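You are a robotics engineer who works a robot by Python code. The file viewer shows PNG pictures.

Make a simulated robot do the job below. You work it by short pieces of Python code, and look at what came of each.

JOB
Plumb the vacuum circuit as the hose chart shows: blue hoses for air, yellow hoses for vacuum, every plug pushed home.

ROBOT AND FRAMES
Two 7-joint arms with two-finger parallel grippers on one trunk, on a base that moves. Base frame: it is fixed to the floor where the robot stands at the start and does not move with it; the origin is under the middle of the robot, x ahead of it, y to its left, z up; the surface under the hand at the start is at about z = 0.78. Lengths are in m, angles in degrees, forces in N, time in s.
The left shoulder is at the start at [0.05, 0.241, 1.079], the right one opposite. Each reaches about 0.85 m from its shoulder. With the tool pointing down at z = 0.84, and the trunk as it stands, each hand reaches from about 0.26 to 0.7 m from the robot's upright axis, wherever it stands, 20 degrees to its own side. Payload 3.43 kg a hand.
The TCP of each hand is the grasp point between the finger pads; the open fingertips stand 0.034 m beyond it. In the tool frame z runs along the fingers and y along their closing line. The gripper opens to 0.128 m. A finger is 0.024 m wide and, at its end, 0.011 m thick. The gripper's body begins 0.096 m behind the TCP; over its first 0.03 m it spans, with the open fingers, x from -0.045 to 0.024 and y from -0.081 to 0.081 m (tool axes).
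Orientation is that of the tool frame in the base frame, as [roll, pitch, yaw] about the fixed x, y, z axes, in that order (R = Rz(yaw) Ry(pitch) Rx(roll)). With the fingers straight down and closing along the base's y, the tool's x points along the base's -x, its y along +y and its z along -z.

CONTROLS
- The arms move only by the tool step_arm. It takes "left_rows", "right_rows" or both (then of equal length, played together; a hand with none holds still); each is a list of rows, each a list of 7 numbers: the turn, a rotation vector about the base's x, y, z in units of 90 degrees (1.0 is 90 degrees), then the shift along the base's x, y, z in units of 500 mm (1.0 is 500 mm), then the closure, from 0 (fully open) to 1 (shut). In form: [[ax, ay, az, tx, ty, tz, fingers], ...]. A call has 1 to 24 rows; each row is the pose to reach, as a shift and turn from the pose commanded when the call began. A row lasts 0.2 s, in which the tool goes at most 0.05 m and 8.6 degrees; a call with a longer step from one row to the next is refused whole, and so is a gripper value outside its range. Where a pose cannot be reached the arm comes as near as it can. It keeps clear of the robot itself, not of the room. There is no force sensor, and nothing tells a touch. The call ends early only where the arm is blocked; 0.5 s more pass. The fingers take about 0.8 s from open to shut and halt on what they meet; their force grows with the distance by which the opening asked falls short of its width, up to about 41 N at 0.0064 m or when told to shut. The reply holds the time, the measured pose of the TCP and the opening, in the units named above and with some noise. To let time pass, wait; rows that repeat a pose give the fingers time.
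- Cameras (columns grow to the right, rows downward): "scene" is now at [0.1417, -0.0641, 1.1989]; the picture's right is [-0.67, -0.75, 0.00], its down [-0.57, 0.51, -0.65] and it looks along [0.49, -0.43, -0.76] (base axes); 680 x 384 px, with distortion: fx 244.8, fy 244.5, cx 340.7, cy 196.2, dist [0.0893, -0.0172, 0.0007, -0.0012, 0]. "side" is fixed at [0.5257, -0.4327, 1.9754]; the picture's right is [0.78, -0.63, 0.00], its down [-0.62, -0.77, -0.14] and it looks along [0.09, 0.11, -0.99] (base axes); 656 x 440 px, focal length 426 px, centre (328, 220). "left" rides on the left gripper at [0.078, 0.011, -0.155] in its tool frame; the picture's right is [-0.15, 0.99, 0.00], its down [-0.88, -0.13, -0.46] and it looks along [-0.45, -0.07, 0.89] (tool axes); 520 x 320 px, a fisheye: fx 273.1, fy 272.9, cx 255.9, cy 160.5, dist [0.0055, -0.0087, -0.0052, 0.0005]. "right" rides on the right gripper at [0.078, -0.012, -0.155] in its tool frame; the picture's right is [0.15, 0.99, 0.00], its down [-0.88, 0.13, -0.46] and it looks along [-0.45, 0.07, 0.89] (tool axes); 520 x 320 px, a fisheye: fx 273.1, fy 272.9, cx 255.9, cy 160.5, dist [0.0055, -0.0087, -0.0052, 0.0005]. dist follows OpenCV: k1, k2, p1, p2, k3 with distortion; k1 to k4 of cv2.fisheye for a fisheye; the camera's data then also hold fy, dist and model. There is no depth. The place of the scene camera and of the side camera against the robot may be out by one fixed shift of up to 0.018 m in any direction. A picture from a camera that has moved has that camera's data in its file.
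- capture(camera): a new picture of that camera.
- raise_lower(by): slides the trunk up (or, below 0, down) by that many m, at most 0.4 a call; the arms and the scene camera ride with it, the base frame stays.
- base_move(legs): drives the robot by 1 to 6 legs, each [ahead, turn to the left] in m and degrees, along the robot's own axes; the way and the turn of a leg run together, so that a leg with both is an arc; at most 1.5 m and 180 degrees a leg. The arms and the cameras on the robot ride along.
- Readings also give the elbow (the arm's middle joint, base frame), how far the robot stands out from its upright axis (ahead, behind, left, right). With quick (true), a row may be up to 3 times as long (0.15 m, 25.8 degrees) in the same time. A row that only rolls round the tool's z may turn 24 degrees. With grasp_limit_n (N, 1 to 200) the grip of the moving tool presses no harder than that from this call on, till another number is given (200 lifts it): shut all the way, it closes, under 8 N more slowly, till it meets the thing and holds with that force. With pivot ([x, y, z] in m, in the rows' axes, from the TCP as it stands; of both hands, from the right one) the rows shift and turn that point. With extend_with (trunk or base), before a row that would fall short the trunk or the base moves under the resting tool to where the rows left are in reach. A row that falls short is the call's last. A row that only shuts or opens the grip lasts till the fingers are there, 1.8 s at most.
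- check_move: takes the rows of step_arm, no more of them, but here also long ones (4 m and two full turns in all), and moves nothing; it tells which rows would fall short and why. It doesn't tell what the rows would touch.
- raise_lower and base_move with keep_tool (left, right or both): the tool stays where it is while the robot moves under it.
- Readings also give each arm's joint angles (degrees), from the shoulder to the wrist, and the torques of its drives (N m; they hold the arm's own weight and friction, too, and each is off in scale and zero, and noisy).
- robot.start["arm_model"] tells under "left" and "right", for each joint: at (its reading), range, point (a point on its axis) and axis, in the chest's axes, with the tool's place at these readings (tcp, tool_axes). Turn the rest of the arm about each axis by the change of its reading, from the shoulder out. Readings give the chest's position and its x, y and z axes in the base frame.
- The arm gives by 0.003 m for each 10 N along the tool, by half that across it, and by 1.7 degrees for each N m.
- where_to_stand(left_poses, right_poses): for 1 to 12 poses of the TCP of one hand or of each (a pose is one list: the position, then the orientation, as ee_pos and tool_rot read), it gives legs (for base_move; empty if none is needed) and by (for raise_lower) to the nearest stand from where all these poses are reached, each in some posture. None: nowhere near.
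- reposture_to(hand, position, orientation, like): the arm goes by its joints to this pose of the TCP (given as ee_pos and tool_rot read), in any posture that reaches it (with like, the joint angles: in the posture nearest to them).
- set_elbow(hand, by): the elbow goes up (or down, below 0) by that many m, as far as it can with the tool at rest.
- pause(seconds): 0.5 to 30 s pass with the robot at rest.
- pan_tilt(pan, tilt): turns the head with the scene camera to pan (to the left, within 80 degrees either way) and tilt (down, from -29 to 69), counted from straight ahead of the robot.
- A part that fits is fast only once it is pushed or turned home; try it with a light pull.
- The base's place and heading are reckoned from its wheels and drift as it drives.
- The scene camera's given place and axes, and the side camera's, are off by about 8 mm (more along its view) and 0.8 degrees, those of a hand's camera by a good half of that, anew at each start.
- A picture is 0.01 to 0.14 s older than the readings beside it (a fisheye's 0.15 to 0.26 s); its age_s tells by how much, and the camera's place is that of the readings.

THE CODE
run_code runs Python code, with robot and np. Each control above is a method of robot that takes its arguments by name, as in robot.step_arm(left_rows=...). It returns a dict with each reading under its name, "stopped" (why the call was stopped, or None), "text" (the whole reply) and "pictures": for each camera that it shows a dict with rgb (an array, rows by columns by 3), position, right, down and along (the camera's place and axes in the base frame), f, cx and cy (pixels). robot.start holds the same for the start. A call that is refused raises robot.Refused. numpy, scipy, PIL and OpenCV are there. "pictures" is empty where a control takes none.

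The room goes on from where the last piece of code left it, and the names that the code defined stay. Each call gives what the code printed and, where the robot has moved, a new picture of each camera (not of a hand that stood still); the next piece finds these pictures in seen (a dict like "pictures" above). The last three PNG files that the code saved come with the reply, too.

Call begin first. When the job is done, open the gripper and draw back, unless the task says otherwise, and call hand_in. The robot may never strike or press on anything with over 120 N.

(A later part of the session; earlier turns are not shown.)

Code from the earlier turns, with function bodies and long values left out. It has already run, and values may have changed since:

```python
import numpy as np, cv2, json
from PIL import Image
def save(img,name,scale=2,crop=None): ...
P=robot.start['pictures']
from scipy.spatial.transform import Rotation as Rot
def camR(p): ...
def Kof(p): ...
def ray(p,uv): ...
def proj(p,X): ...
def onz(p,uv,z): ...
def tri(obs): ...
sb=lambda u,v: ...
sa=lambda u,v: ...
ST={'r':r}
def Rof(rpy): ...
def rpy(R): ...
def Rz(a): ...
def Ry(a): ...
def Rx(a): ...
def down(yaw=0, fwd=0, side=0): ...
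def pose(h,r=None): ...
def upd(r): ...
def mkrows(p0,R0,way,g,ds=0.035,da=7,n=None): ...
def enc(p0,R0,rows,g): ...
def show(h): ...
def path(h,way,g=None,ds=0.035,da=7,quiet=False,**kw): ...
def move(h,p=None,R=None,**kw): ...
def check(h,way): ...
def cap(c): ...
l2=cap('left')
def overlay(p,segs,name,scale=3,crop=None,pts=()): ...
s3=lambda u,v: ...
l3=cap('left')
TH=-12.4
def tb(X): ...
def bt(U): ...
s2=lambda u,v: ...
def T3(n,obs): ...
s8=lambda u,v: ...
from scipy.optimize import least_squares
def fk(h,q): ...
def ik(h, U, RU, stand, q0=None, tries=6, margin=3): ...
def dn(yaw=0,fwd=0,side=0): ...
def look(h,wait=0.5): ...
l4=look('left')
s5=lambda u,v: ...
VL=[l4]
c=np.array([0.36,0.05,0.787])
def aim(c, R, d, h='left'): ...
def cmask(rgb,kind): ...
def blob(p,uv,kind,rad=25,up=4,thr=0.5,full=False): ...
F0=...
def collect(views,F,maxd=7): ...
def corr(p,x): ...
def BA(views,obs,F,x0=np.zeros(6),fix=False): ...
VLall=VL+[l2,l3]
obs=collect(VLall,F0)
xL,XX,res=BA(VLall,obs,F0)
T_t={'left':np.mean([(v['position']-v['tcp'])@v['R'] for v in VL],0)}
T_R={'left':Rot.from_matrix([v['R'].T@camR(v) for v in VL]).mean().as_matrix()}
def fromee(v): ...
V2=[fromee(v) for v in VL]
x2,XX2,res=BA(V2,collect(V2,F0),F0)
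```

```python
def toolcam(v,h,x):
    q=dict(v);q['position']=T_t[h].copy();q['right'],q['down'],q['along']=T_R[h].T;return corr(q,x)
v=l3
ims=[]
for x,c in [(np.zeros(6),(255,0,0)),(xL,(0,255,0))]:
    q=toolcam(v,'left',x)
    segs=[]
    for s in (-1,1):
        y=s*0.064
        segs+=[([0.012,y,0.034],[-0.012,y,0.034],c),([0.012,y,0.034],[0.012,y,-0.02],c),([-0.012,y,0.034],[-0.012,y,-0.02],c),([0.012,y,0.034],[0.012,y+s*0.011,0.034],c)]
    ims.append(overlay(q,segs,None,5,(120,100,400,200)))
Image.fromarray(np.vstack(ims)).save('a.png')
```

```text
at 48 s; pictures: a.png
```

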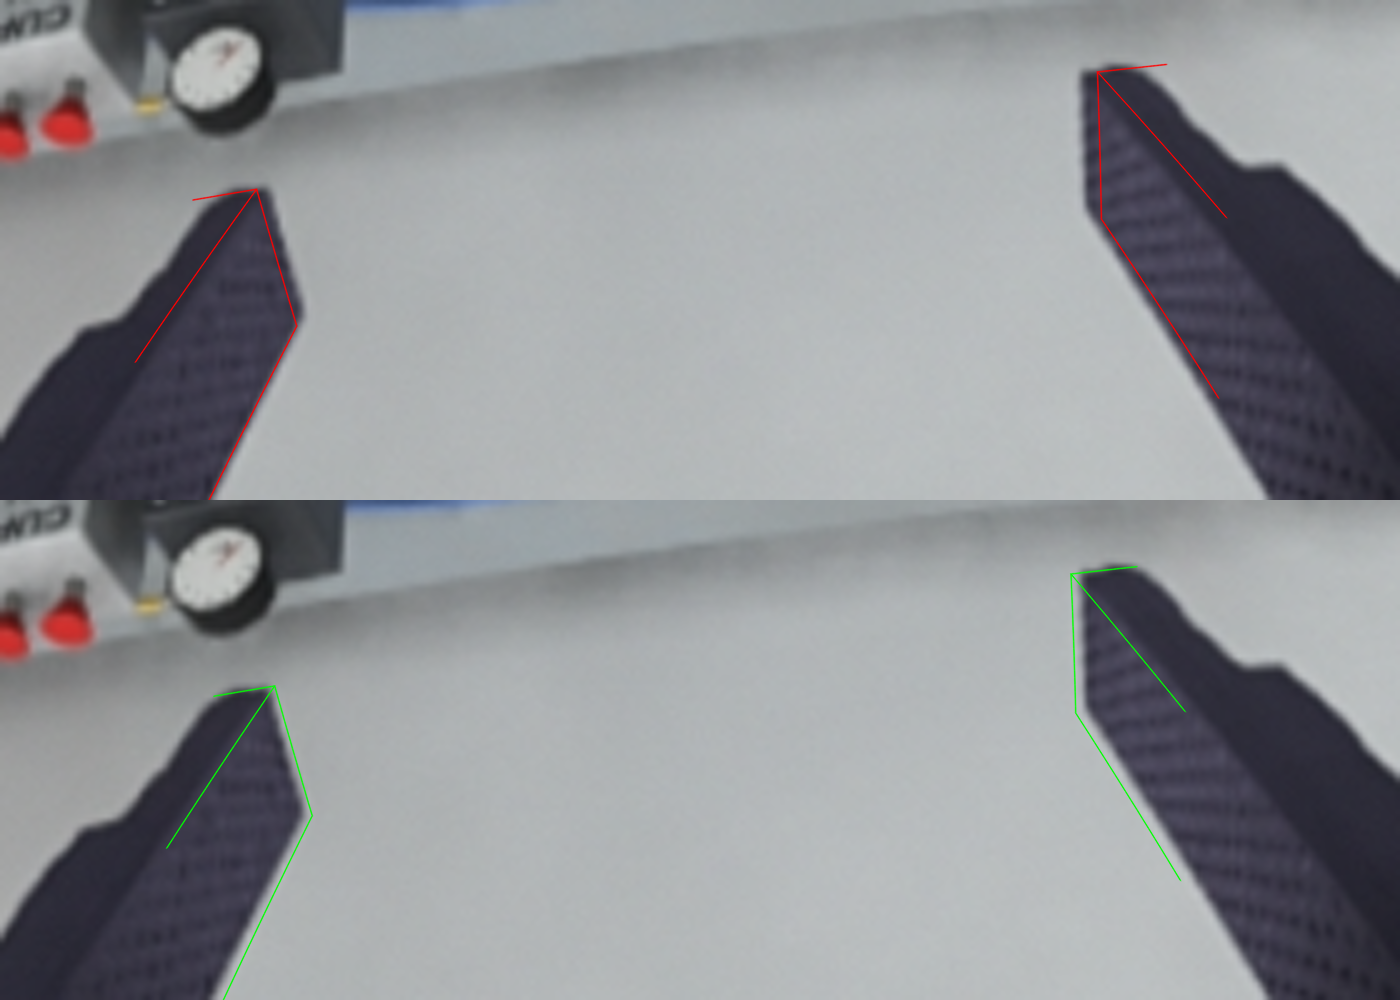

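```python
def fuse(v):
    a=fromee(v);q=dict(v);q['position']=(a['position']+v['position'])/2
    R=Rot.from_matrix([camR(a),camR(v)]).mean().as_matrix();q['right'],q['down'],q['along']=R.T
    h=v['hand'];q['R']=R@T_R[h].T;q['tcp']=q['position']-q['R']@T_t[h];return q
sf=lambda u,v:((u+.5)/5-.5+120,(v+.5)/5-.5+100)
TIPS={'left':[([0.012,-0.064,0.034],sf(268,187)),([-0.012,-0.064,0.034],sf(304,318)),([0.012,0.064,0.034],sf(1081,71)),([-0.012,0.064,0.034],sf(1086,209))]}
def BA(views,obs,F,h,x0=np.zeros(6),fix=False,wt=0.7):
    names=[n for n in F if sum(o[1]==n for o in obs)>=2];obs=[o for o in obs if o[1] in names]
    def f(z):
        x=x0 if fix else z[:6]
        vs=[corr(v,x) for v in views];X=z[6:].reshape(-1,3);q=toolcam(views[0],h,x)
        return np.r_[np.concatenate([proj(vs[i],X[names.index(n)])-uv for i,n,uv in obs]),z[:3]/0.005*0.3,z[3:6]/0.008*0.3,np.concatenate([(proj(q,a)-b)*wt for a,b in TIPS[h]])]
    s=least_squares(f,np.r_[x0,np.concatenate([F[n][0] for n in names])],loss='soft_l1',f_scale=0.7,x_scale=0.001)
    res=s.fun[:-14].reshape(-1,2);cov=np.linalg.inv(s.jac.T@s.jac)*np.mean(res**2)
    print('rms',np.sqrt(np.mean(res**2)).round(2),'n',len(obs),'x mm',(s.x[:3]*1000).round(1),'deg',np.degrees(s.x[3:6]).round(2),'sd',(np.sqrt(np.diag(cov))[:3]*1000).round(1),np.degrees(np.sqrt(np.diag(cov))[3:6]).round(2),'tips',(s.fun[-8:]/wt).round(1))
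    return s.x[:6],dict(zip(names,s.x[6:].reshape(-1,3))),[(o[0],o[1],r) for o,r in zip(obs,res)]
V3=[fuse(v) for v in VL]+[l2,l3]
xL,XX,res=BA(V3,collect(V3,F0),F0,'left')
for n in XX: print(n,tb(XX[n]))
print([(i,n,r.round(1).tolist()) for i,n,r in res if np.abs(r).max()>0.6])
CAL={'left':xL}
def good(v): 
    return corr(fuse(v),CAL[v['hand']])
```

```text
rms 0.39 n 30 x mm [ 1.2  1.1 -7.7] deg [-0.07 -0.13  0.19] sd [0.5 0.5 0.7] [0.1  0.1  0.07] tips [-0.3 -0.2  0.3 -0.  -0.8 -0.3 -0.7  0.5]
b [0.3865 0.0635 0.7886]
y [0.3352 0.0333 0.7882]
reg [0.7264 0.0281 0.8226]
cups [ 0.7237 -0.0668  0.8245]
vP [ 0.7246 -0.1512  0.8239]
[(5, 'b', [0.6, 0.2]), (8, 'y', [-0.3, 0.7]), (8, 'cups', [1.8, 1.3])]
at 48 s; pictures: none, as the robot has not moved
```

```python
move('left',bt([0.36,0.2,1.15]),dn(30))
c=np.array([0.36,-0.46,0.787])
way=[(bt([0.34,-0.40,1.1]),dn(20)),(aim(bt(c),dn(20),0.1),dn(20))]
for yaw,fwd,side,d in [(20,15,0,0.12),(60,0,0,0.08),(90,0,0,0.08),(90,20,0,0.12),(90,-20,0,0.1),(120,0,0,0.12),(-20,0,0,0.12),(-60,0,0,0.12)]:
    way.append((aim(bt(c),dn(yaw,fwd,side),d),dn(yaw,fwd,side)))
check('right',way)
```

```text
left [0.3961, 0.1162, 1.1521] [-179.8, 0.1, -162.8] w 0.128 q [114.7, 33.4, -88.2, 104.7, -65.9, 99.2, -89.2] elb [0.2953, 0.3929, 1.3339] chest z 1.219
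right hand would fall short: row 2, 3, 4, 5, 6, 7, 8, 9 (row 2: joint 7 at its end (1 is at the shoulder); short by 0.145 m and 0.0 degrees; another posture of the arm reaches the last pose; with extend_with the robot looks for a place from which the rows are in reach)
at 50 s; pictures: scene, left, side
```

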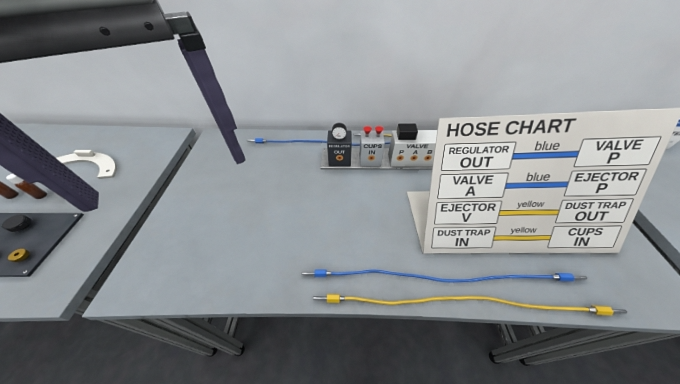

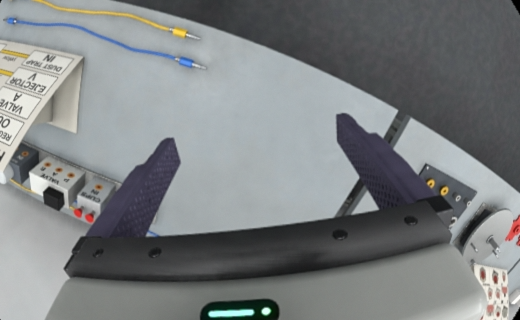

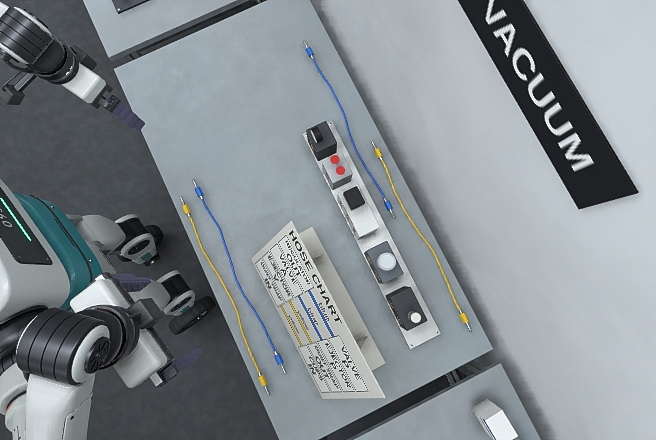

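```python
way=[(bt([0.34,-0.40,1.1]),dn(-10))]
for yaw,fwd,side,d in [(-10,0,0,0.1),(-10,20,0,0.12),(-50,0,0,0.08),(-90,0,0,0.06),(-90,20,0,0.12),(-90,-20,0,0.1),(-125,0,0,0.13),(-60,0,0,0.22)]:
    way.append((aim(bt(c),dn(yaw,fwd,side),d),dn(yaw,fwd,side)))
r=check('right',way)
if 'every row' in r['text']:
    VR=[]
    move('right',*way[0],quiet=True)
    for p,R in way[1:]:
        move('right',p,R,quiet=True); VR.append(look('right'))
    show('right')
    T_t['right']=np.mean([(v['position']-v['tcp'])@v['R'] for v in VR],0)
    T_R['right']=Rot.from_matrix([v['R'].T@camR(v) for v in VR]).mean().as_matrix()
    Image.fromarray(np.vstack([np.hstack([v['rgb'] for v in VR[2*i:2+2*i]]) for i in range(4)])).save('a.png')
```

```text
every row is in reach
right [0.2518, -0.5263, 1.0065] [179.7, -0.1, 107.1] w 0.1283 q [51.2, 117.2, -60.8, 117.6, -77.7, 76.6, -103.9] elb [-0.0391, -0.5255, 1.3055] chest z 1.2209
at 69 s; pictures: scene, right, side, a.png
```

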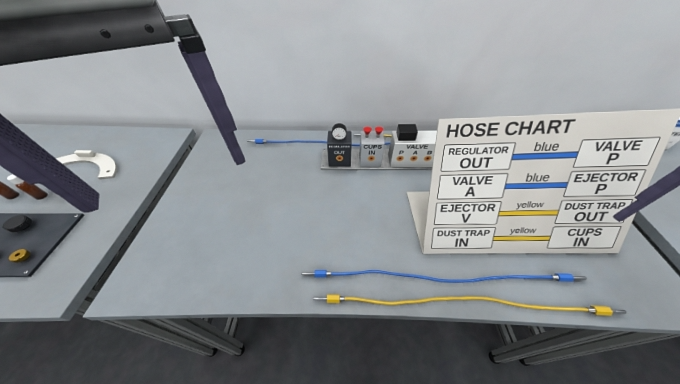

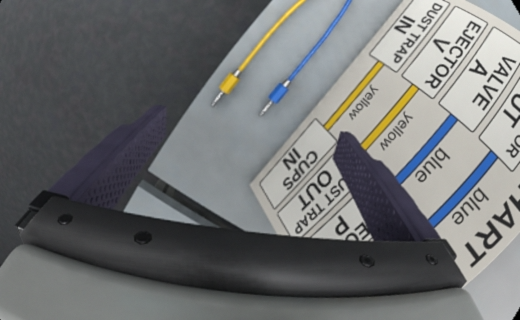

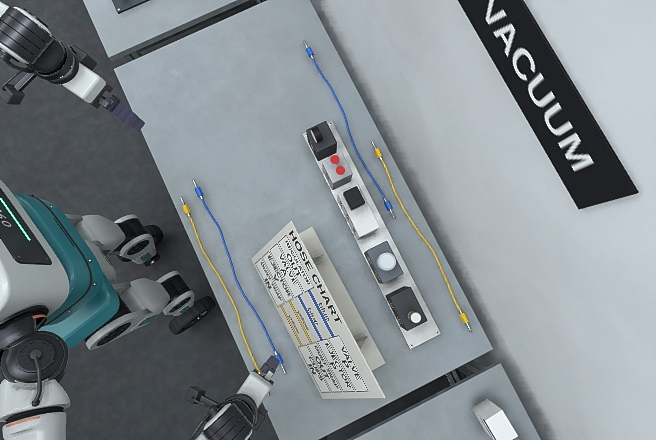

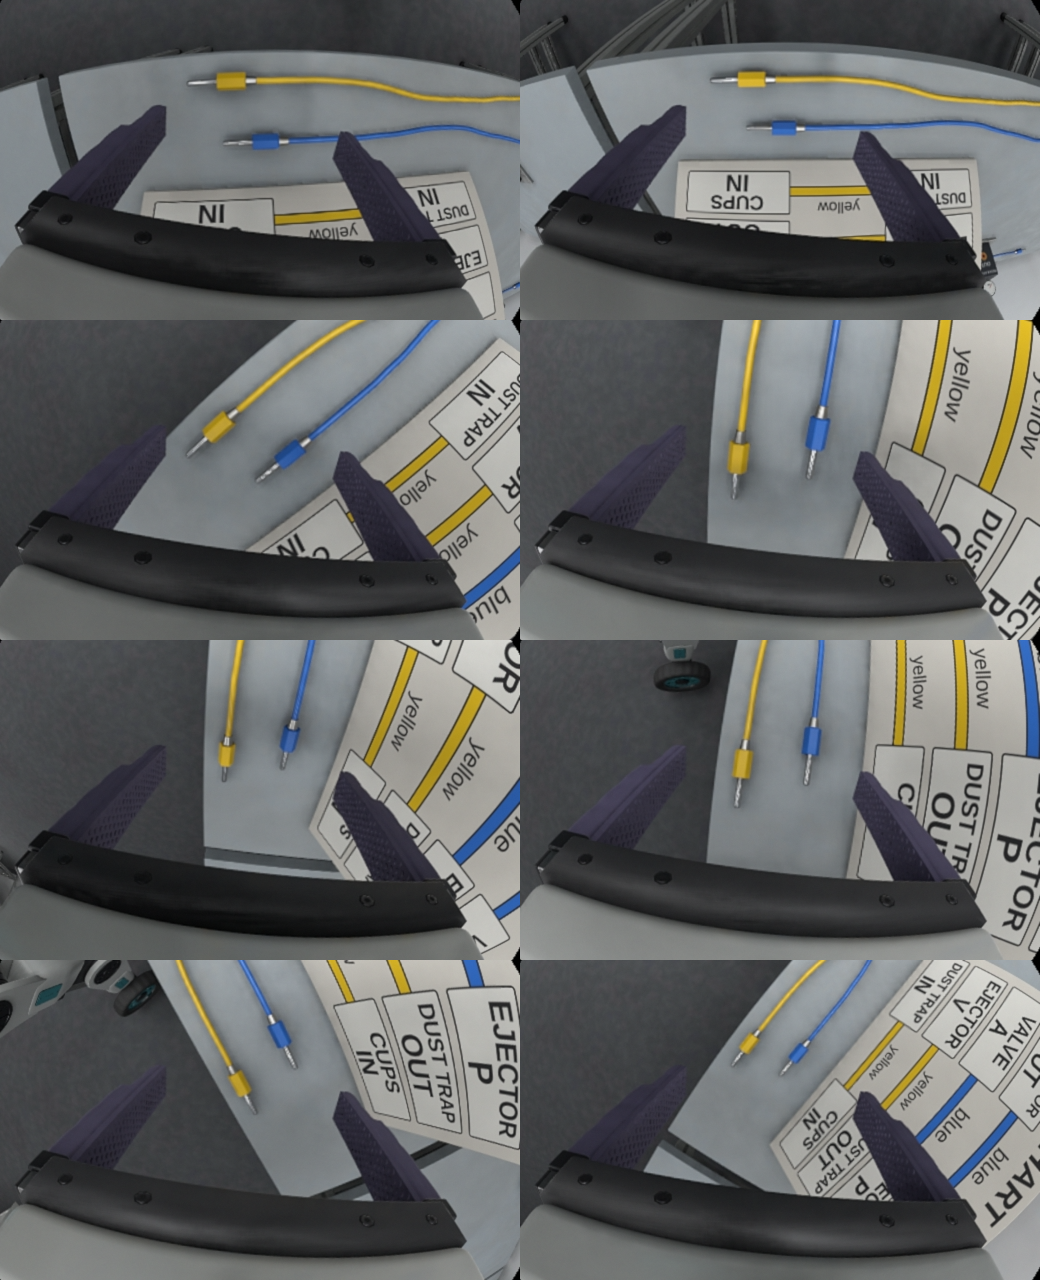

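```python
a=np.max([cv2.GaussianBlur(v['rgb'],(0,0),0.3) for v in VR+[dict(rgb=P['right']['rgb'])]],0)
q=toolcam(VR[0],'right',np.zeros(6));segs=[];c_=(255,0,0)
for s in (-1,1):
    y=s*0.064
    segs+=[([0.012,y,0.034],[-0.012,y,0.034],c_),([0.012,y,0.034],[0.012,y,-0.02],c_),([-0.012,y,0.034],[-0.012,y,-0.02],c_)]
q['rgb']=np.mean([v['rgb'] for v in (VR[0],VR[1],P['right'])],0).astype(np.uint8)
overlay(q,segs,'a.png',5,(120,90,400,190))
print([ (proj(q,a)-[120,90]+.5)*5-.5 for a,b in TIPS['left']])
```

```text
[array([266.2994, 121.3634]), array([262.4334, 267.2346]), array([1100.9722,  237.1217]), array([1061.4634,  373.1291])]
at 69 s; pictures: a.png
```

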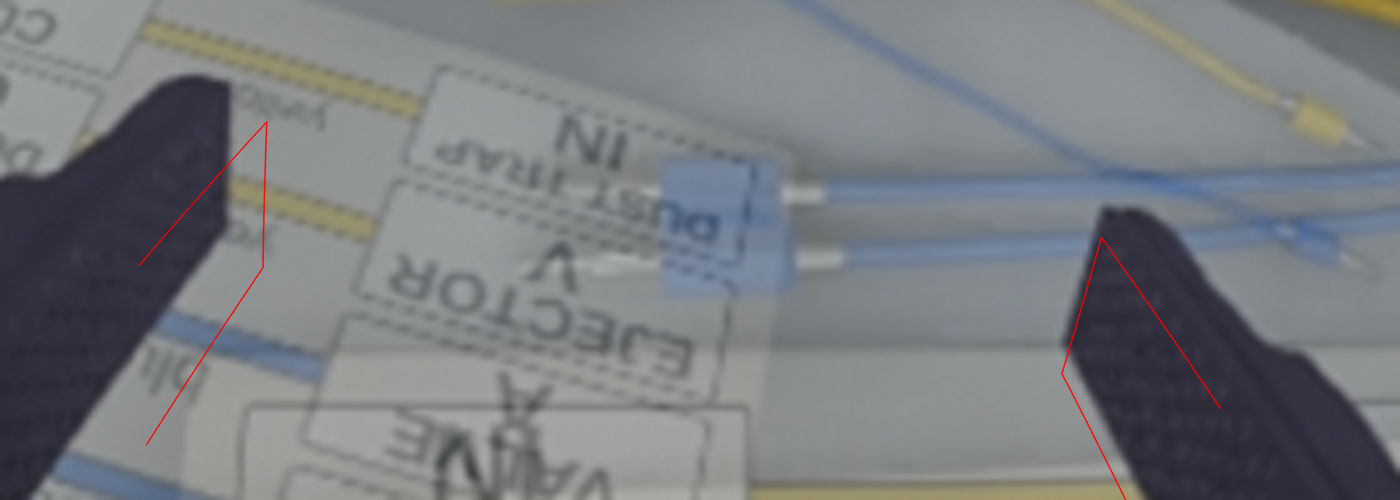

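```python
sg=lambda u,v:((u+.5)/5-.5+120,(v+.5)/5-.5+90)
TIPS['right']=[([0.012,-0.064,0.034],sg(231,81)),([-0.012,-0.064,0.034],sg(227,226)),([0.012,0.064,0.034],sg(1101,206)),([-0.012,0.064,0.034],sg(1061,343))]
v=VR[3]
F1={'b':(onz(v,(298,112),0.788),'blue'),'y':(onz(v,(218,137),0.788),'yellow')}
V4=[fuse(v) for v in VR]
ob=collect(V4,F1,maxd=14)
xR,XX1,res=BA(V4,ob,F1,'right')
for n in XX1: print(n,tb(XX1[n]))
print([(i,n,r.round(1).tolist()) for i,n,r in res if np.abs(r).max()>0.6])
CAL['right']=xR
```

```text
rms 0.48 n 16 x mm [2.2 3.8 9. ] deg [-0.35  0.1  -0.37] sd [1.  0.7 1. ] [0.18 0.24 0.26] tips [ 0.6 -1.2  0.5  0.3  0.4 -1.   0.1  0.2]
b [ 0.3939 -0.4493  0.791 ]
y [ 0.3336 -0.4795  0.7905]
[(1, 'b', [-0.6, 0.3]), (1, 'y', [-0.8, 0.6]), (2, 'b', [0.3, 0.8]), (2, 'y', [0.4, 0.7]), (4, 'b', [0.2, -0.7]), (4, 'y', [0.5, -1.2]), (6, 'b', [-0.6, 0.3])]
at 69 s; pictures: none, as the robot has not moved
```

```python
move('right',[0.28,-0.40,1.17],dn(-30),quiet=True)
move('left',[0.36,0.22,1.2],dn(60),quiet=True)
OFF=np.zeros(3)
def tb(X): return (np.array(X)-OFF)@Rz(TH)
def bt(U): return np.array(U)@Rz(TH).T+OFF
def stand():
    x,y,a=ST['r']['robot x, y, heading'];u=tb([x,y,0]);return np.array([u[0],u[1],a-TH])
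def wrap(a): return (a+180)%360-180
def drive(legs):
    r=upd(robot.base_move(legs=[[float(a),float(b)] for a,b in legs])); print('stand',stand(),r['stands out']); return r
def goto(u,v,hd,back=False):
    s=stand();d=np.array([u,v])-s[:2];a=np.degrees(np.arctan2(d[1],d[0]));L=np.linalg.norm(d)
    if back: a=wrap(a+180);L=-L
    return drive([[0,wrap(a-s[2])],[L,0],[0,wrap(hd-a)]])
print(stand())
r=goto(0.095,-0.055,-45)
show('left');show('right')
robot.pan_tilt(pan=40,tilt=50);
```

```text
[ 0.0026 -0.0021 12.    ]
stand [  0.0929  -0.0585 -44.6   ] [0.43, 0.28, 0.529, 0.61]
left [0.4581, -0.2547, 1.2005] [179.8, 0.0, 170.6] w 0.128 q [124.4, 50.8, -89.5, 110.7, -59.0, 107.1, -67.6] elb [0.5932, -0.0041, 1.3397] chest z 1.2194
right [-0.1045, -0.5248, 1.1716] [-179.8, 0.0, 80.7] w 0.1283 q [22.5, 104.7, 8.1, 120.5, -61.1, 108.5, -104.4] elb [-0.3551, -0.3955, 1.3026] chest z 1.2194
at 78 s; pictures: scene, right, left, side
```

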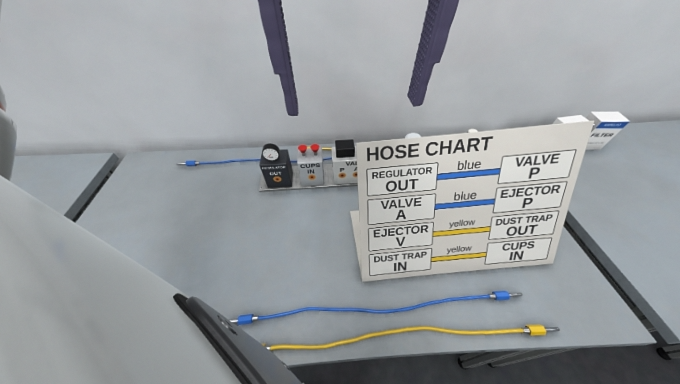

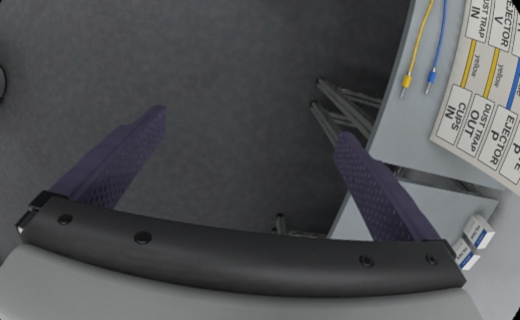

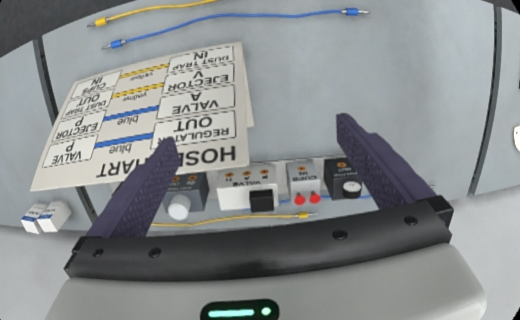

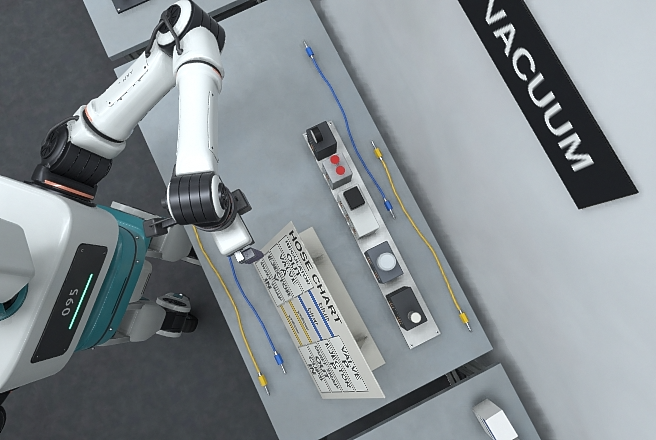

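```python
def B(u,v,z,yaw=0,fwd=0,side=0): return (bt([u,v,z]),dn(yaw,fwd,side))
way=[B(0.55,0.02,1.17,0,0),B(0.64,0.0,0.95,0,10),B(0.66,0.0,0.87,0,15),B(0.63,0.05,0.85,-15,45),B(0.63,-0.02,0.86,-45,45),B(0.64,-0.04,0.93,-65,45),B(0.68,-0.05,1.0,-80,30)]
r=check('left',way)
if 'every row' in r['text']:
    V5=[]
    move('left',*way[0],quiet=True)
    for p,R in way[1:]:
        move('left',p,R,quiet=True); V5.append(look('left'))
    show('left')
    Image.fromarray(np.vstack([np.hstack([v['rgb'][::-1,::-1] for v in V5[2*i:2+2*i]]) for i in range(3)])).save('a.png')
```

```text
left hand would fall short: row 4, 5, 7 (row 4: joint 5 at its end (1 is at the shoulder); short by 0.02 m and 11.0 degrees; another posture of the arm reaches the last pose; with extend_with the robot looks for a place from which the rows are in reach)
at 78 s; pictures: scene, side
```

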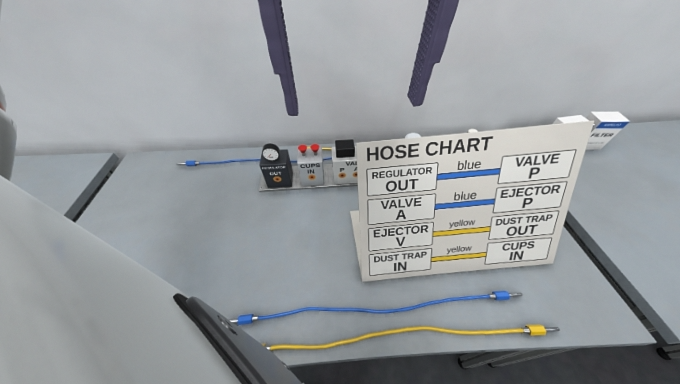

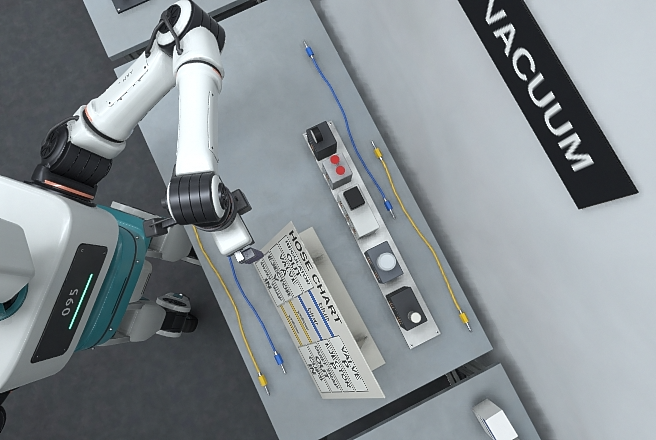

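```python
way=[B(0.55,0.02,1.17,0,0),B(0.64,0.0,0.95,0,10),B(0.66,0.0,0.86,0,15),B(0.63,0.05,0.85,0,30),B(0.63,-0.03,0.86,-35,25),B(0.64,-0.05,0.93,-55,25),B(0.66,-0.05,1.0,-60,15)]
def survey(h,way,first=1):
    r=check(h,way);V=[]
    if 'every row' in r['text']:
        for i,(p,R) in enumerate(way):
            move(h,p,R,quiet=True)
            if i>=first: V.append(look(h))
        show(h)
    return V
def sheet(V,name='a.png',cols=2,flip=True,rows=(0,250),scale=1):
    ims=[v['rgb'][rows[0]:rows[1]] for v in V]
    if flip: ims=[i[::-1,::-1] for i in ims]
    while len(ims)%cols: ims.append(ims[0]*0)
    im=np.vstack([np.hstack(ims[i:i+cols]) for i in range(0,len(ims),cols)])
    save(np.ascontiguousarray(im),name,scale)
V5=survey('left',way)
if V5: sheet(V5,scale=1.3)
```

```text
every row is in reach
left [0.634, -0.1933, 1.0018] [-180.0, 15.0, 107.4] w 0.128 q [114.7, 88.6, -112.6, 119.2, -92.5, 77.1, -164.5] elb [0.583, 0.1638, 1.2199] chest z 1.2172
at 91 s; pictures: scene, left, side, a.png
```

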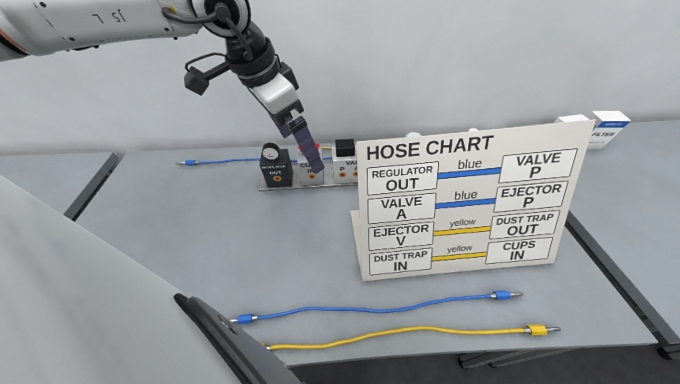

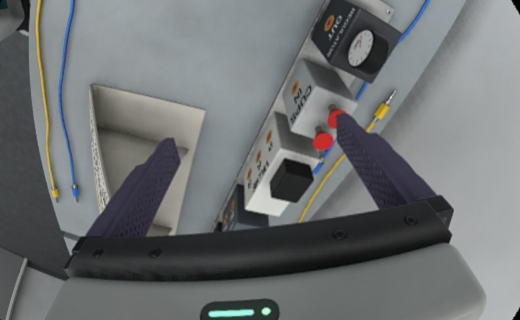

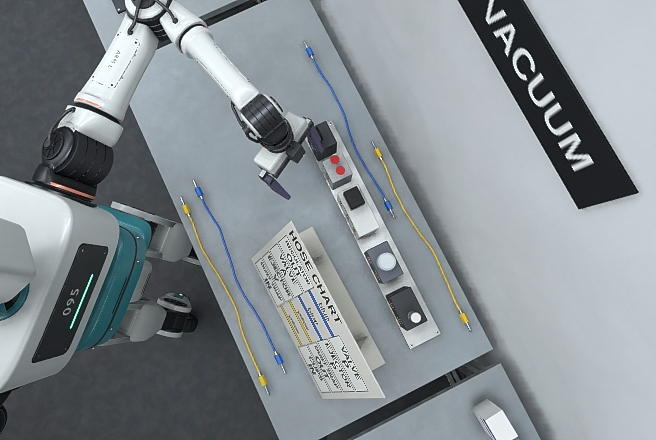

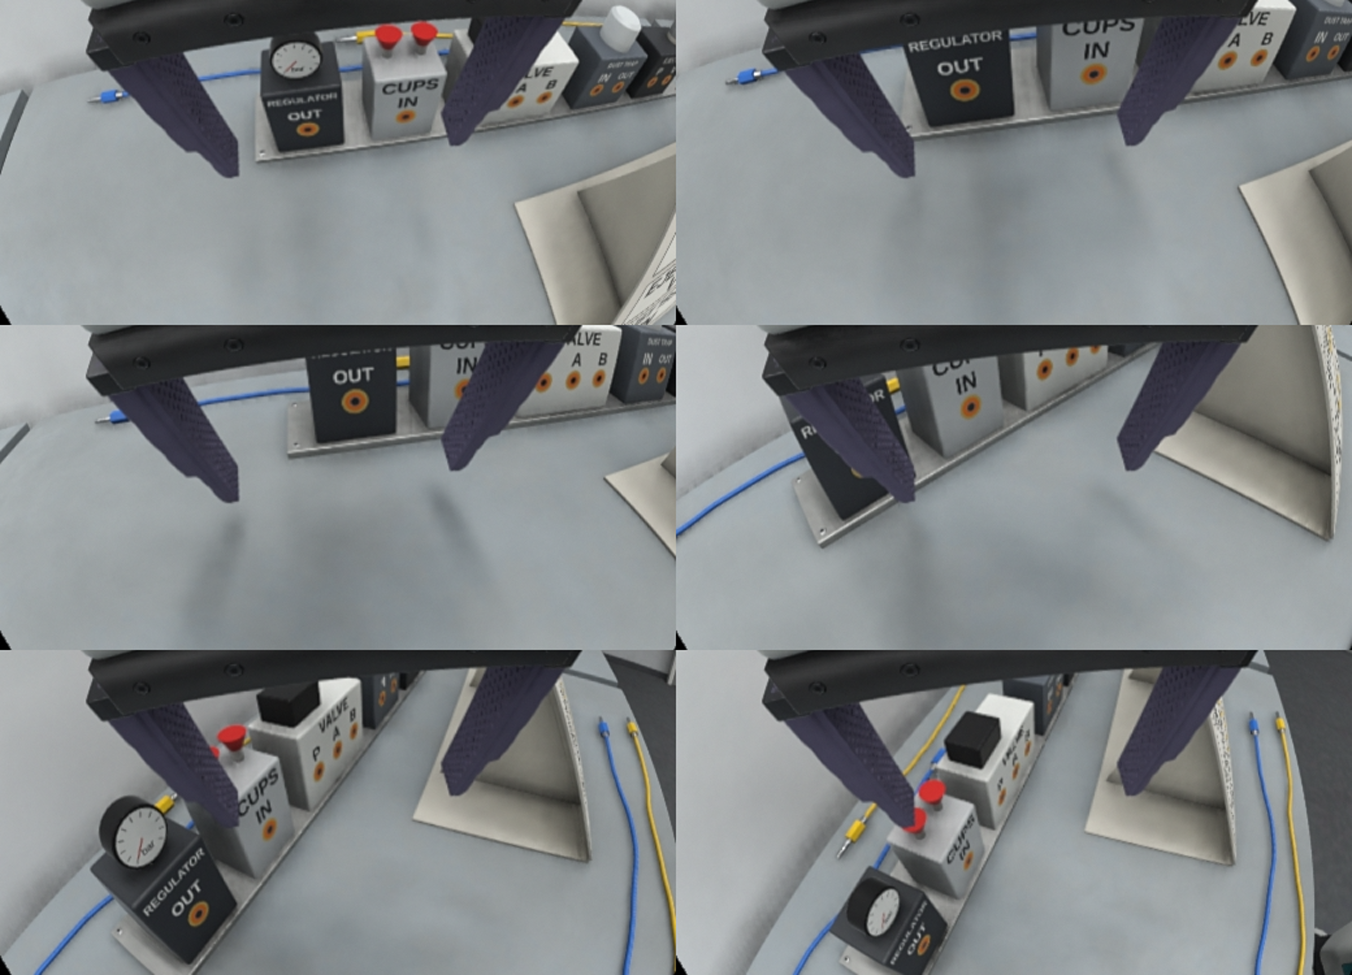

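```python
FP={n:F0[n] for n in F0 if F0[n][1]=='orange'}
V6=[fuse(v) for v in V5]
def collect2(V,F,x,maxd=7): return collect([corr(v,x) for v in V],F,maxd)
ob=collect2(V6,FP,CAL['left'],maxd=8)
x_,XP,res=BA(V6,ob,FP,'left',x0=CAL['left'],fix=True)
for n in XP: print(n,tb(XP[n]),sum(o[1]==n for o in ob))
print([(i,n,r.round(1).tolist()) for i,n,r in res if np.abs(r).max()>0.6])
g=good(V5[0])
im1=overlay(g,[],None,7,(0,0,180,110),pts=[(XP[n],(0,255,0)) for n in XP])[::-1,::-1]
Image.fromarray(cv2.resize(V5[0]['rgb'][140:250,0:180],None,fx=7,fy=7,interpolation=cv2.INTER_CUBIC)[::-1,::-1]).save('a.png')
```

```text
rms 0.54 n 32 x mm [ 0.  0. -0.] deg [-0. -0.  0.] sd [8.9 8.9 8.9] [0.82 0.82 0.82] tips [-0.3 -0.2  0.3 -0.  -0.8 -0.3 -0.7  0.5]
reg [0.7276 0.0293 0.8234] 5
cups [ 0.7266 -0.0647  0.8247] 6
vP [ 0.7277 -0.1513  0.8229] 4
vA [ 0.7267 -0.1892  0.824 ] 5
vB [ 0.7281 -0.2304  0.8221] 5
dI [ 0.7278 -0.318   0.8226] 4
dO [ 0.7282 -0.3624  0.822 ] 3
[(1, 'reg', [-0.8, -0.2]), (2, 'cups', [-2.5, 0.2]), (2, 'vA', [-0.0, 0.6]), (3, 'cups', [1.0, -0.4]), (3, 'vA', [0.7, -0.6]), (3, 'vB', [0.0, 2.1]), (5, 'reg', [0.1, -0.8]), (5, 'cups', [0.1, -1.0])]
at 91 s; pictures: a.png
```

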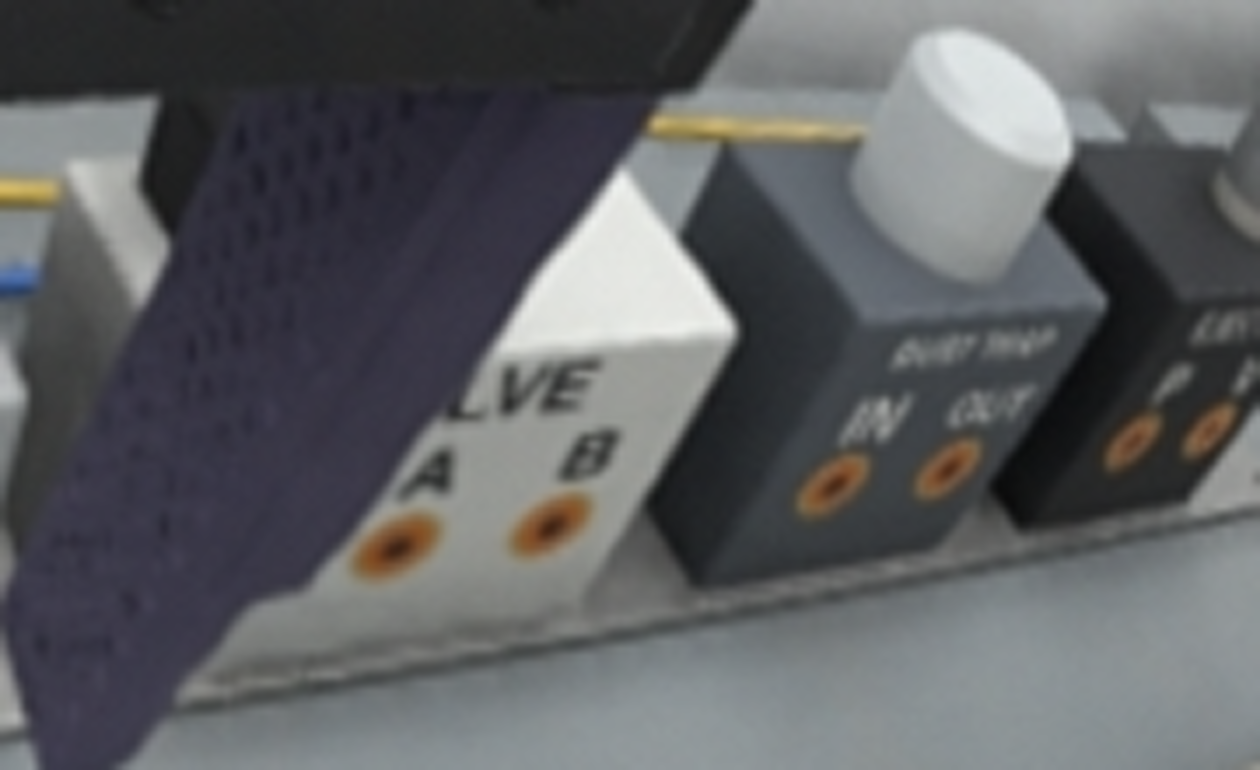

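```python
def facev(v,U,half=0.02,px=400,plane='u'):
    # rectified picture of the plane through bench point U, seen from the front
    s=np.linspace(-half,half,px);a,b=np.meshgrid(s,s)
    if plane=='u': Q=np.stack([a*0+U[0],U[1]-a,U[2]-b],-1)
    elif plane=='z': Q=np.stack([U[0]-b,U[1]-a,a*0+U[2]],-1)
    else: Q=np.stack([U[0]+a,a*0+U[1],U[2]-b],-1)
    uv=proj(v,bt(Q.reshape(-1,3))).reshape(px,px,2).astype(np.float32)
    return cv2.remap(v['rgb'],uv[...,0],uv[...,1],cv2.INTER_CUBIC)
U=tb(XP['reg'])
Image.fromarray(np.hstack([facev(good(V5[i]),U) for i in (1,2,4)])).save('a.png')
g=good(V5[5]); print('yellow far L',tri([(good(V5[i]),blob(good(V5[i]),proj(good(V5[i]),bt([0.885,-0.05,0.788])),'yellow')) for i in (5,)]+[(good(V5[0]),np.array([519-375/1.3,249-37/1.3]))]), tb(onz(g,blob(g,proj(g,bt([0.885,-0.05,0.788])),'yellow'),0.788)))
for i in (0,1,2):
    g=good(V5[i]);print('blue far L',tb(onz(g,blob(g,proj(g,bt([0.84,0.3,0.788])),'blue'),0.788)))
print('chart back-left',tb(onz(good(V5[5]),(205,109),0.783)),'front-left',tb(onz(good(V5[5]),(90,84),0.783)))
```

```text
yellow far L (array([ 0.8747, -0.2659,  0.7653]), [array([-0.6,  2.4]), array([ 2.1, -1.1])]) [ 0.8913 -0.0597  0.788 ]
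blue far L [0.8499 0.3066 0.788 ]
blue far L [0.8503 0.3079 0.788 ]
blue far L [0.8473 0.3057 0.788 ]
chart back-left [ 0.6311 -0.1623  0.783 ] front-left [ 0.4421 -0.1718  0.783 ]
at 91 s; pictures: a.png
```

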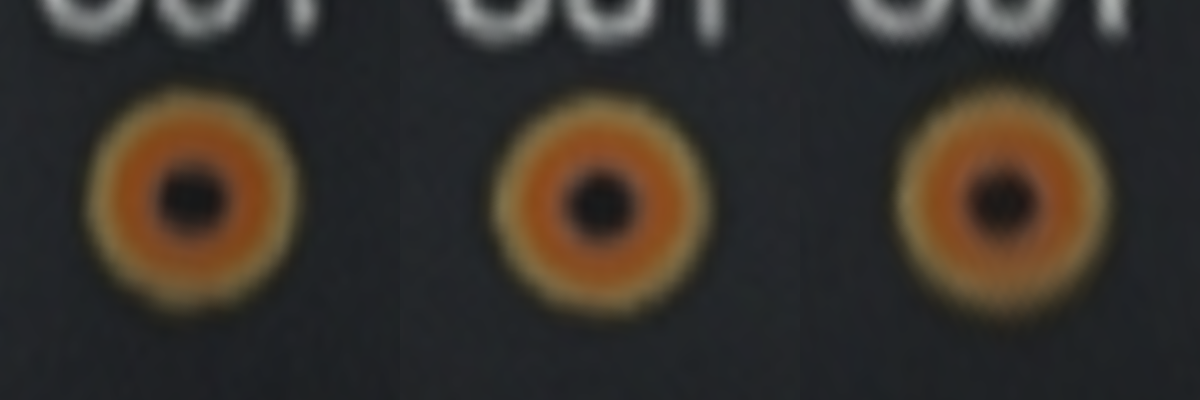

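```python
way=[B(0.66,0.05,1.15,0,15),B(0.70,0.12,1.35,10,70),B(0.72,-0.12,1.38,-10,75)]
V7=survey('left',way)
if V7: sheet(V7,cols=1,flip=False,scale=2)
```

```text
every row is in reach
left [0.6754, -0.2721, 1.3794] [178.6, 75.3, 156.0] w 0.128 q [-2.0, 134.7, 30.9, 120.2, -114.7, 76.3, -90.2] elb [0.4995, 0.1149, 1.442] chest z 1.2177
at 98 s; pictures: scene, left, side, a.png
```

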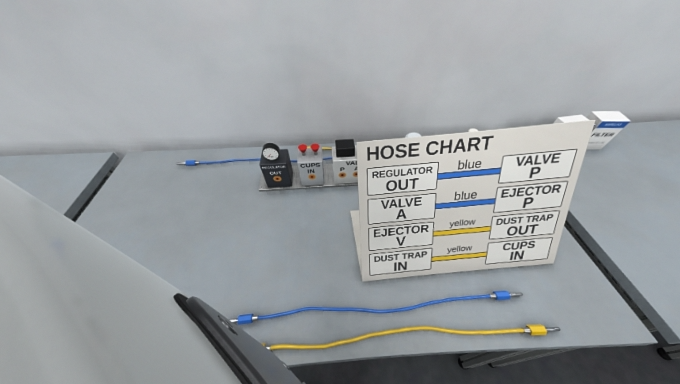

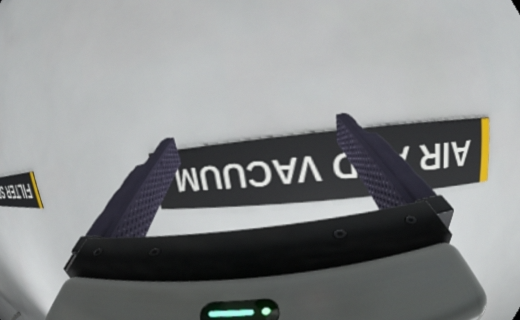

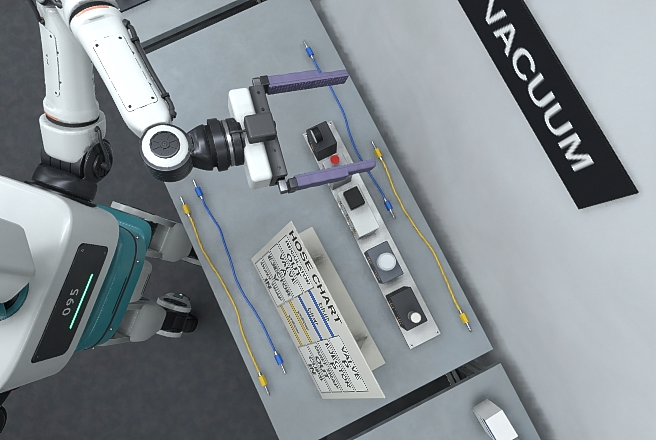

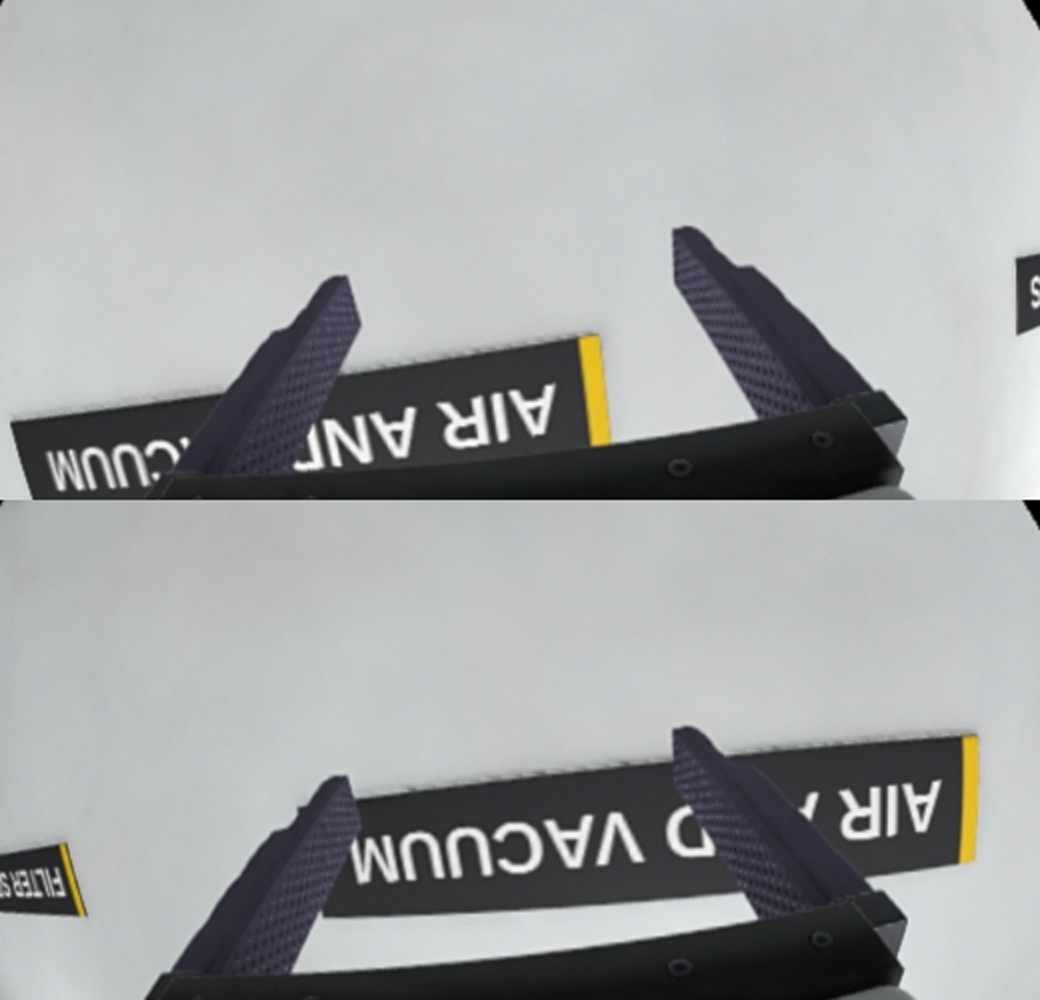

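```python
g0,g1=good(V7[0]),good(V7[1])
T3('sign BL',[(g0,s2(598,335)),(g1,s2(978,736-500))])
T3('stripe',[(g0,s2(579,338)),(g1,s2(962,737-500))])
T3('sign BR',[(g0,s2(11,423)),(g1,s2(297,808-500))])
sd=cap('side');p,R=pose('left')
def box(p,R,lo,hi,c):
    import itertools
    C=[np.array(k) for k in itertools.product(*zip(lo,hi))]
    return [(p+R@a,p+R@b,c) for i,a in enumerate(C) for b in C[i+1:] if (a!=b).sum()==1]
overlay(sd,box(p,R,(-0.045,-0.081,-0.126),(0.024,0.081,-0.096),(255,0,0))+box(p,R,(-0.012,0.064,-0.096),(0.012,0.075,0.034),(0,255,0))+box(p,R,(-0.012,-0.075,-0.096),(0.012,-0.064,0.034),(0,255,0)),'a.png',4,(120,40,400,230))
way=[B(0.66,0.1,1.2,20,30),B(0.70,0.2,1.05,60,5),B(0.78,0.29,0.9,90,0,0)]
check('left',way)
```

```text
sign BL [0.9525 0.2173 1.4005] [array([0.1, 0.4]), array([-0.1, -0.4])]
stripe [0.9568 0.202  1.401 ] [array([0.1, 0.4]), array([-0.1, -0.4])]
sign BR [ 0.9605 -0.3834  1.4015] [array([-0. , -0.2]), array([0. , 0.2])]
every row is in reach
at 98 s; pictures: scene, side, a.png
```

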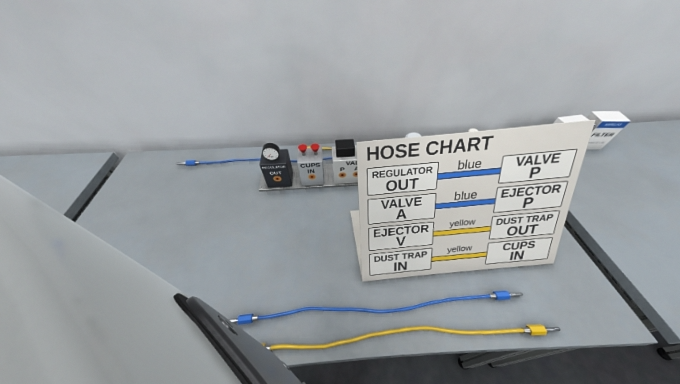

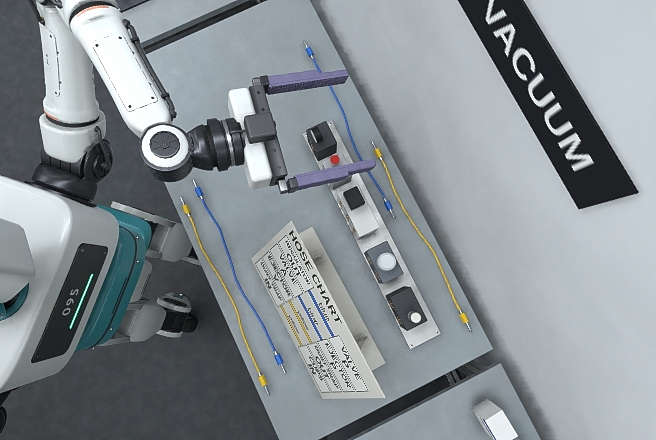

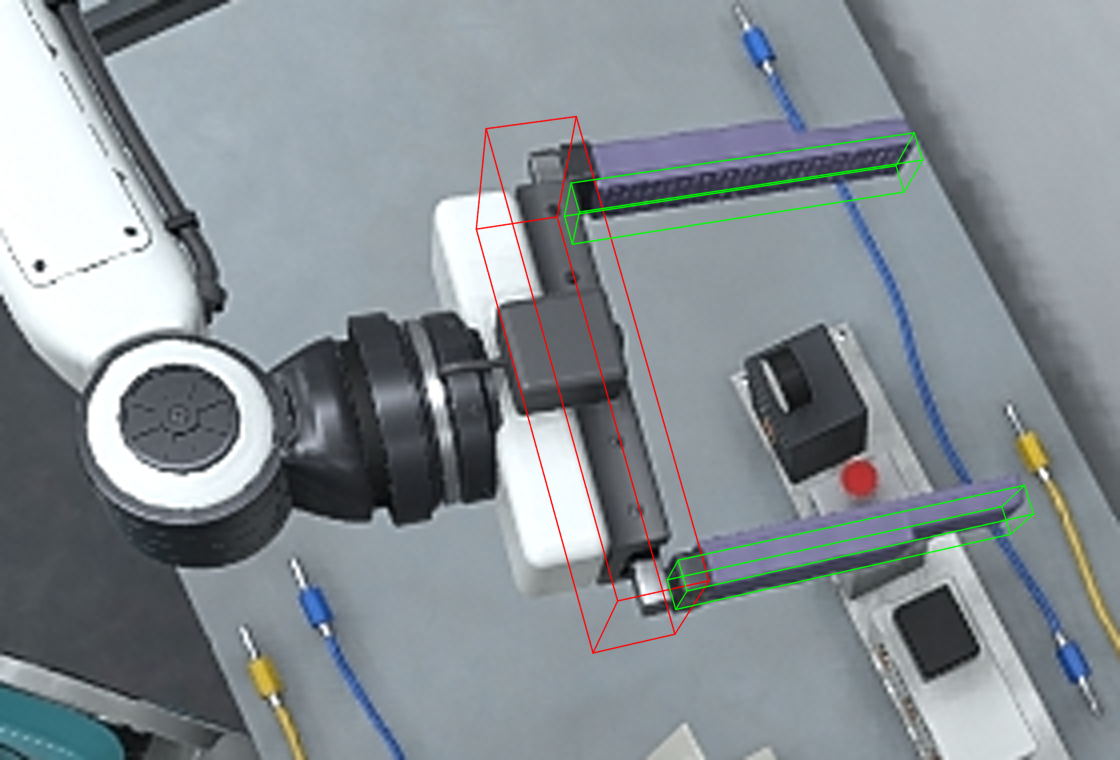

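```python
def gw(w): return float(np.clip(1-w/0.128,0,1))
path('left',way,quiet=True)
move('left',*B(0.845,0.30,0.86,90,0),g=gw(0.045))
v=look('left');g=good(v)
ZP=0.7883
def hexpts(c,ax,L=0.026,r=0.008,roll=0):
    ax=np.array(ax,float);ax/=np.linalg.norm(ax);s=np.cross([0,0,1],ax);s/=np.linalg.norm(s);n=np.cross(ax,s)
    return np.array([c+e*L/2*ax+r*(np.cos(np.radians(60*k+roll))*s+np.sin(np.radians(60*k+roll))*n) for e in(-1,1) for k in range(6)])
def fitplug(g,U,hd,kind,z=None,draw='a.png'):
    z=z or ZP
    b=blob(g,proj(g,bt([U[0],U[1],z])),kind,rad=45,full=True)
    c=tb(onz(g,b[1],z));cont=b[3][::3]
    def f(x):
        a=np.radians(x[2]*1000);ax=Rz(TH)@[np.cos(a),np.sin(a),0]
        h=cv2.convexHull(proj(g,hexpts(bt([x[0],x[1],z]),ax)).astype(np.float32))
        return np.array([cv2.pointPolygonTest(h,(float(p[0]),float(p[1])),True) for p in cont])-x[3]*1000
    s=least_squares(f,[c[0],c[1],hd/1000,0],diff_step=None,jac=lambda x:np.array([(f(x+d)-f(x-d))/2e-4 for d in np.eye(4)*1e-4]).T,loss='soft_l1',f_scale=0.5)
    U=np.array([s.x[0],s.x[1],z]);hd=s.x[2]*1000;ax=Rz(TH+hd)@[1,0,0];X=bt(U)
    print('plug',U,'heading',round(hd,1),'rms',np.sqrt(np.mean(s.fun**2)).round(2),'grow',(s.x[3]*1000).round(2))
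    if draw:
        H=hexpts(X,ax);segs=[(H[k],H[k+6],(255,0,0)) for k in range(4)]+[(X+ax*0.013,X+ax*0.040,(255,0,0))]
        u,w=proj(g,X).astype(int);overlay(g,segs,draw,5,(max(0,u-70),max(0,w-55),u+70,w+55),pts=[(X+ax*0.040,(0,255,0))])
    return U,hd
U,hd=fitplug(g,(0.849,0.307),90,'blue')
```

```text
left [0.8911, 0.1108, 0.8612] [-180.0, 0.1, -102.1] w 0.0453 q [47.9, 76.6, -61.0, 28.1, -83.4, 76.3, -96.8] elb [0.5974, 0.1193, 1.1657] chest z 1.2178
plug [0.8512 0.3067 0.7883] heading 89.5 rms 1.05 grow -0.02
at 105 s; pictures: scene, left, side, a.png
```

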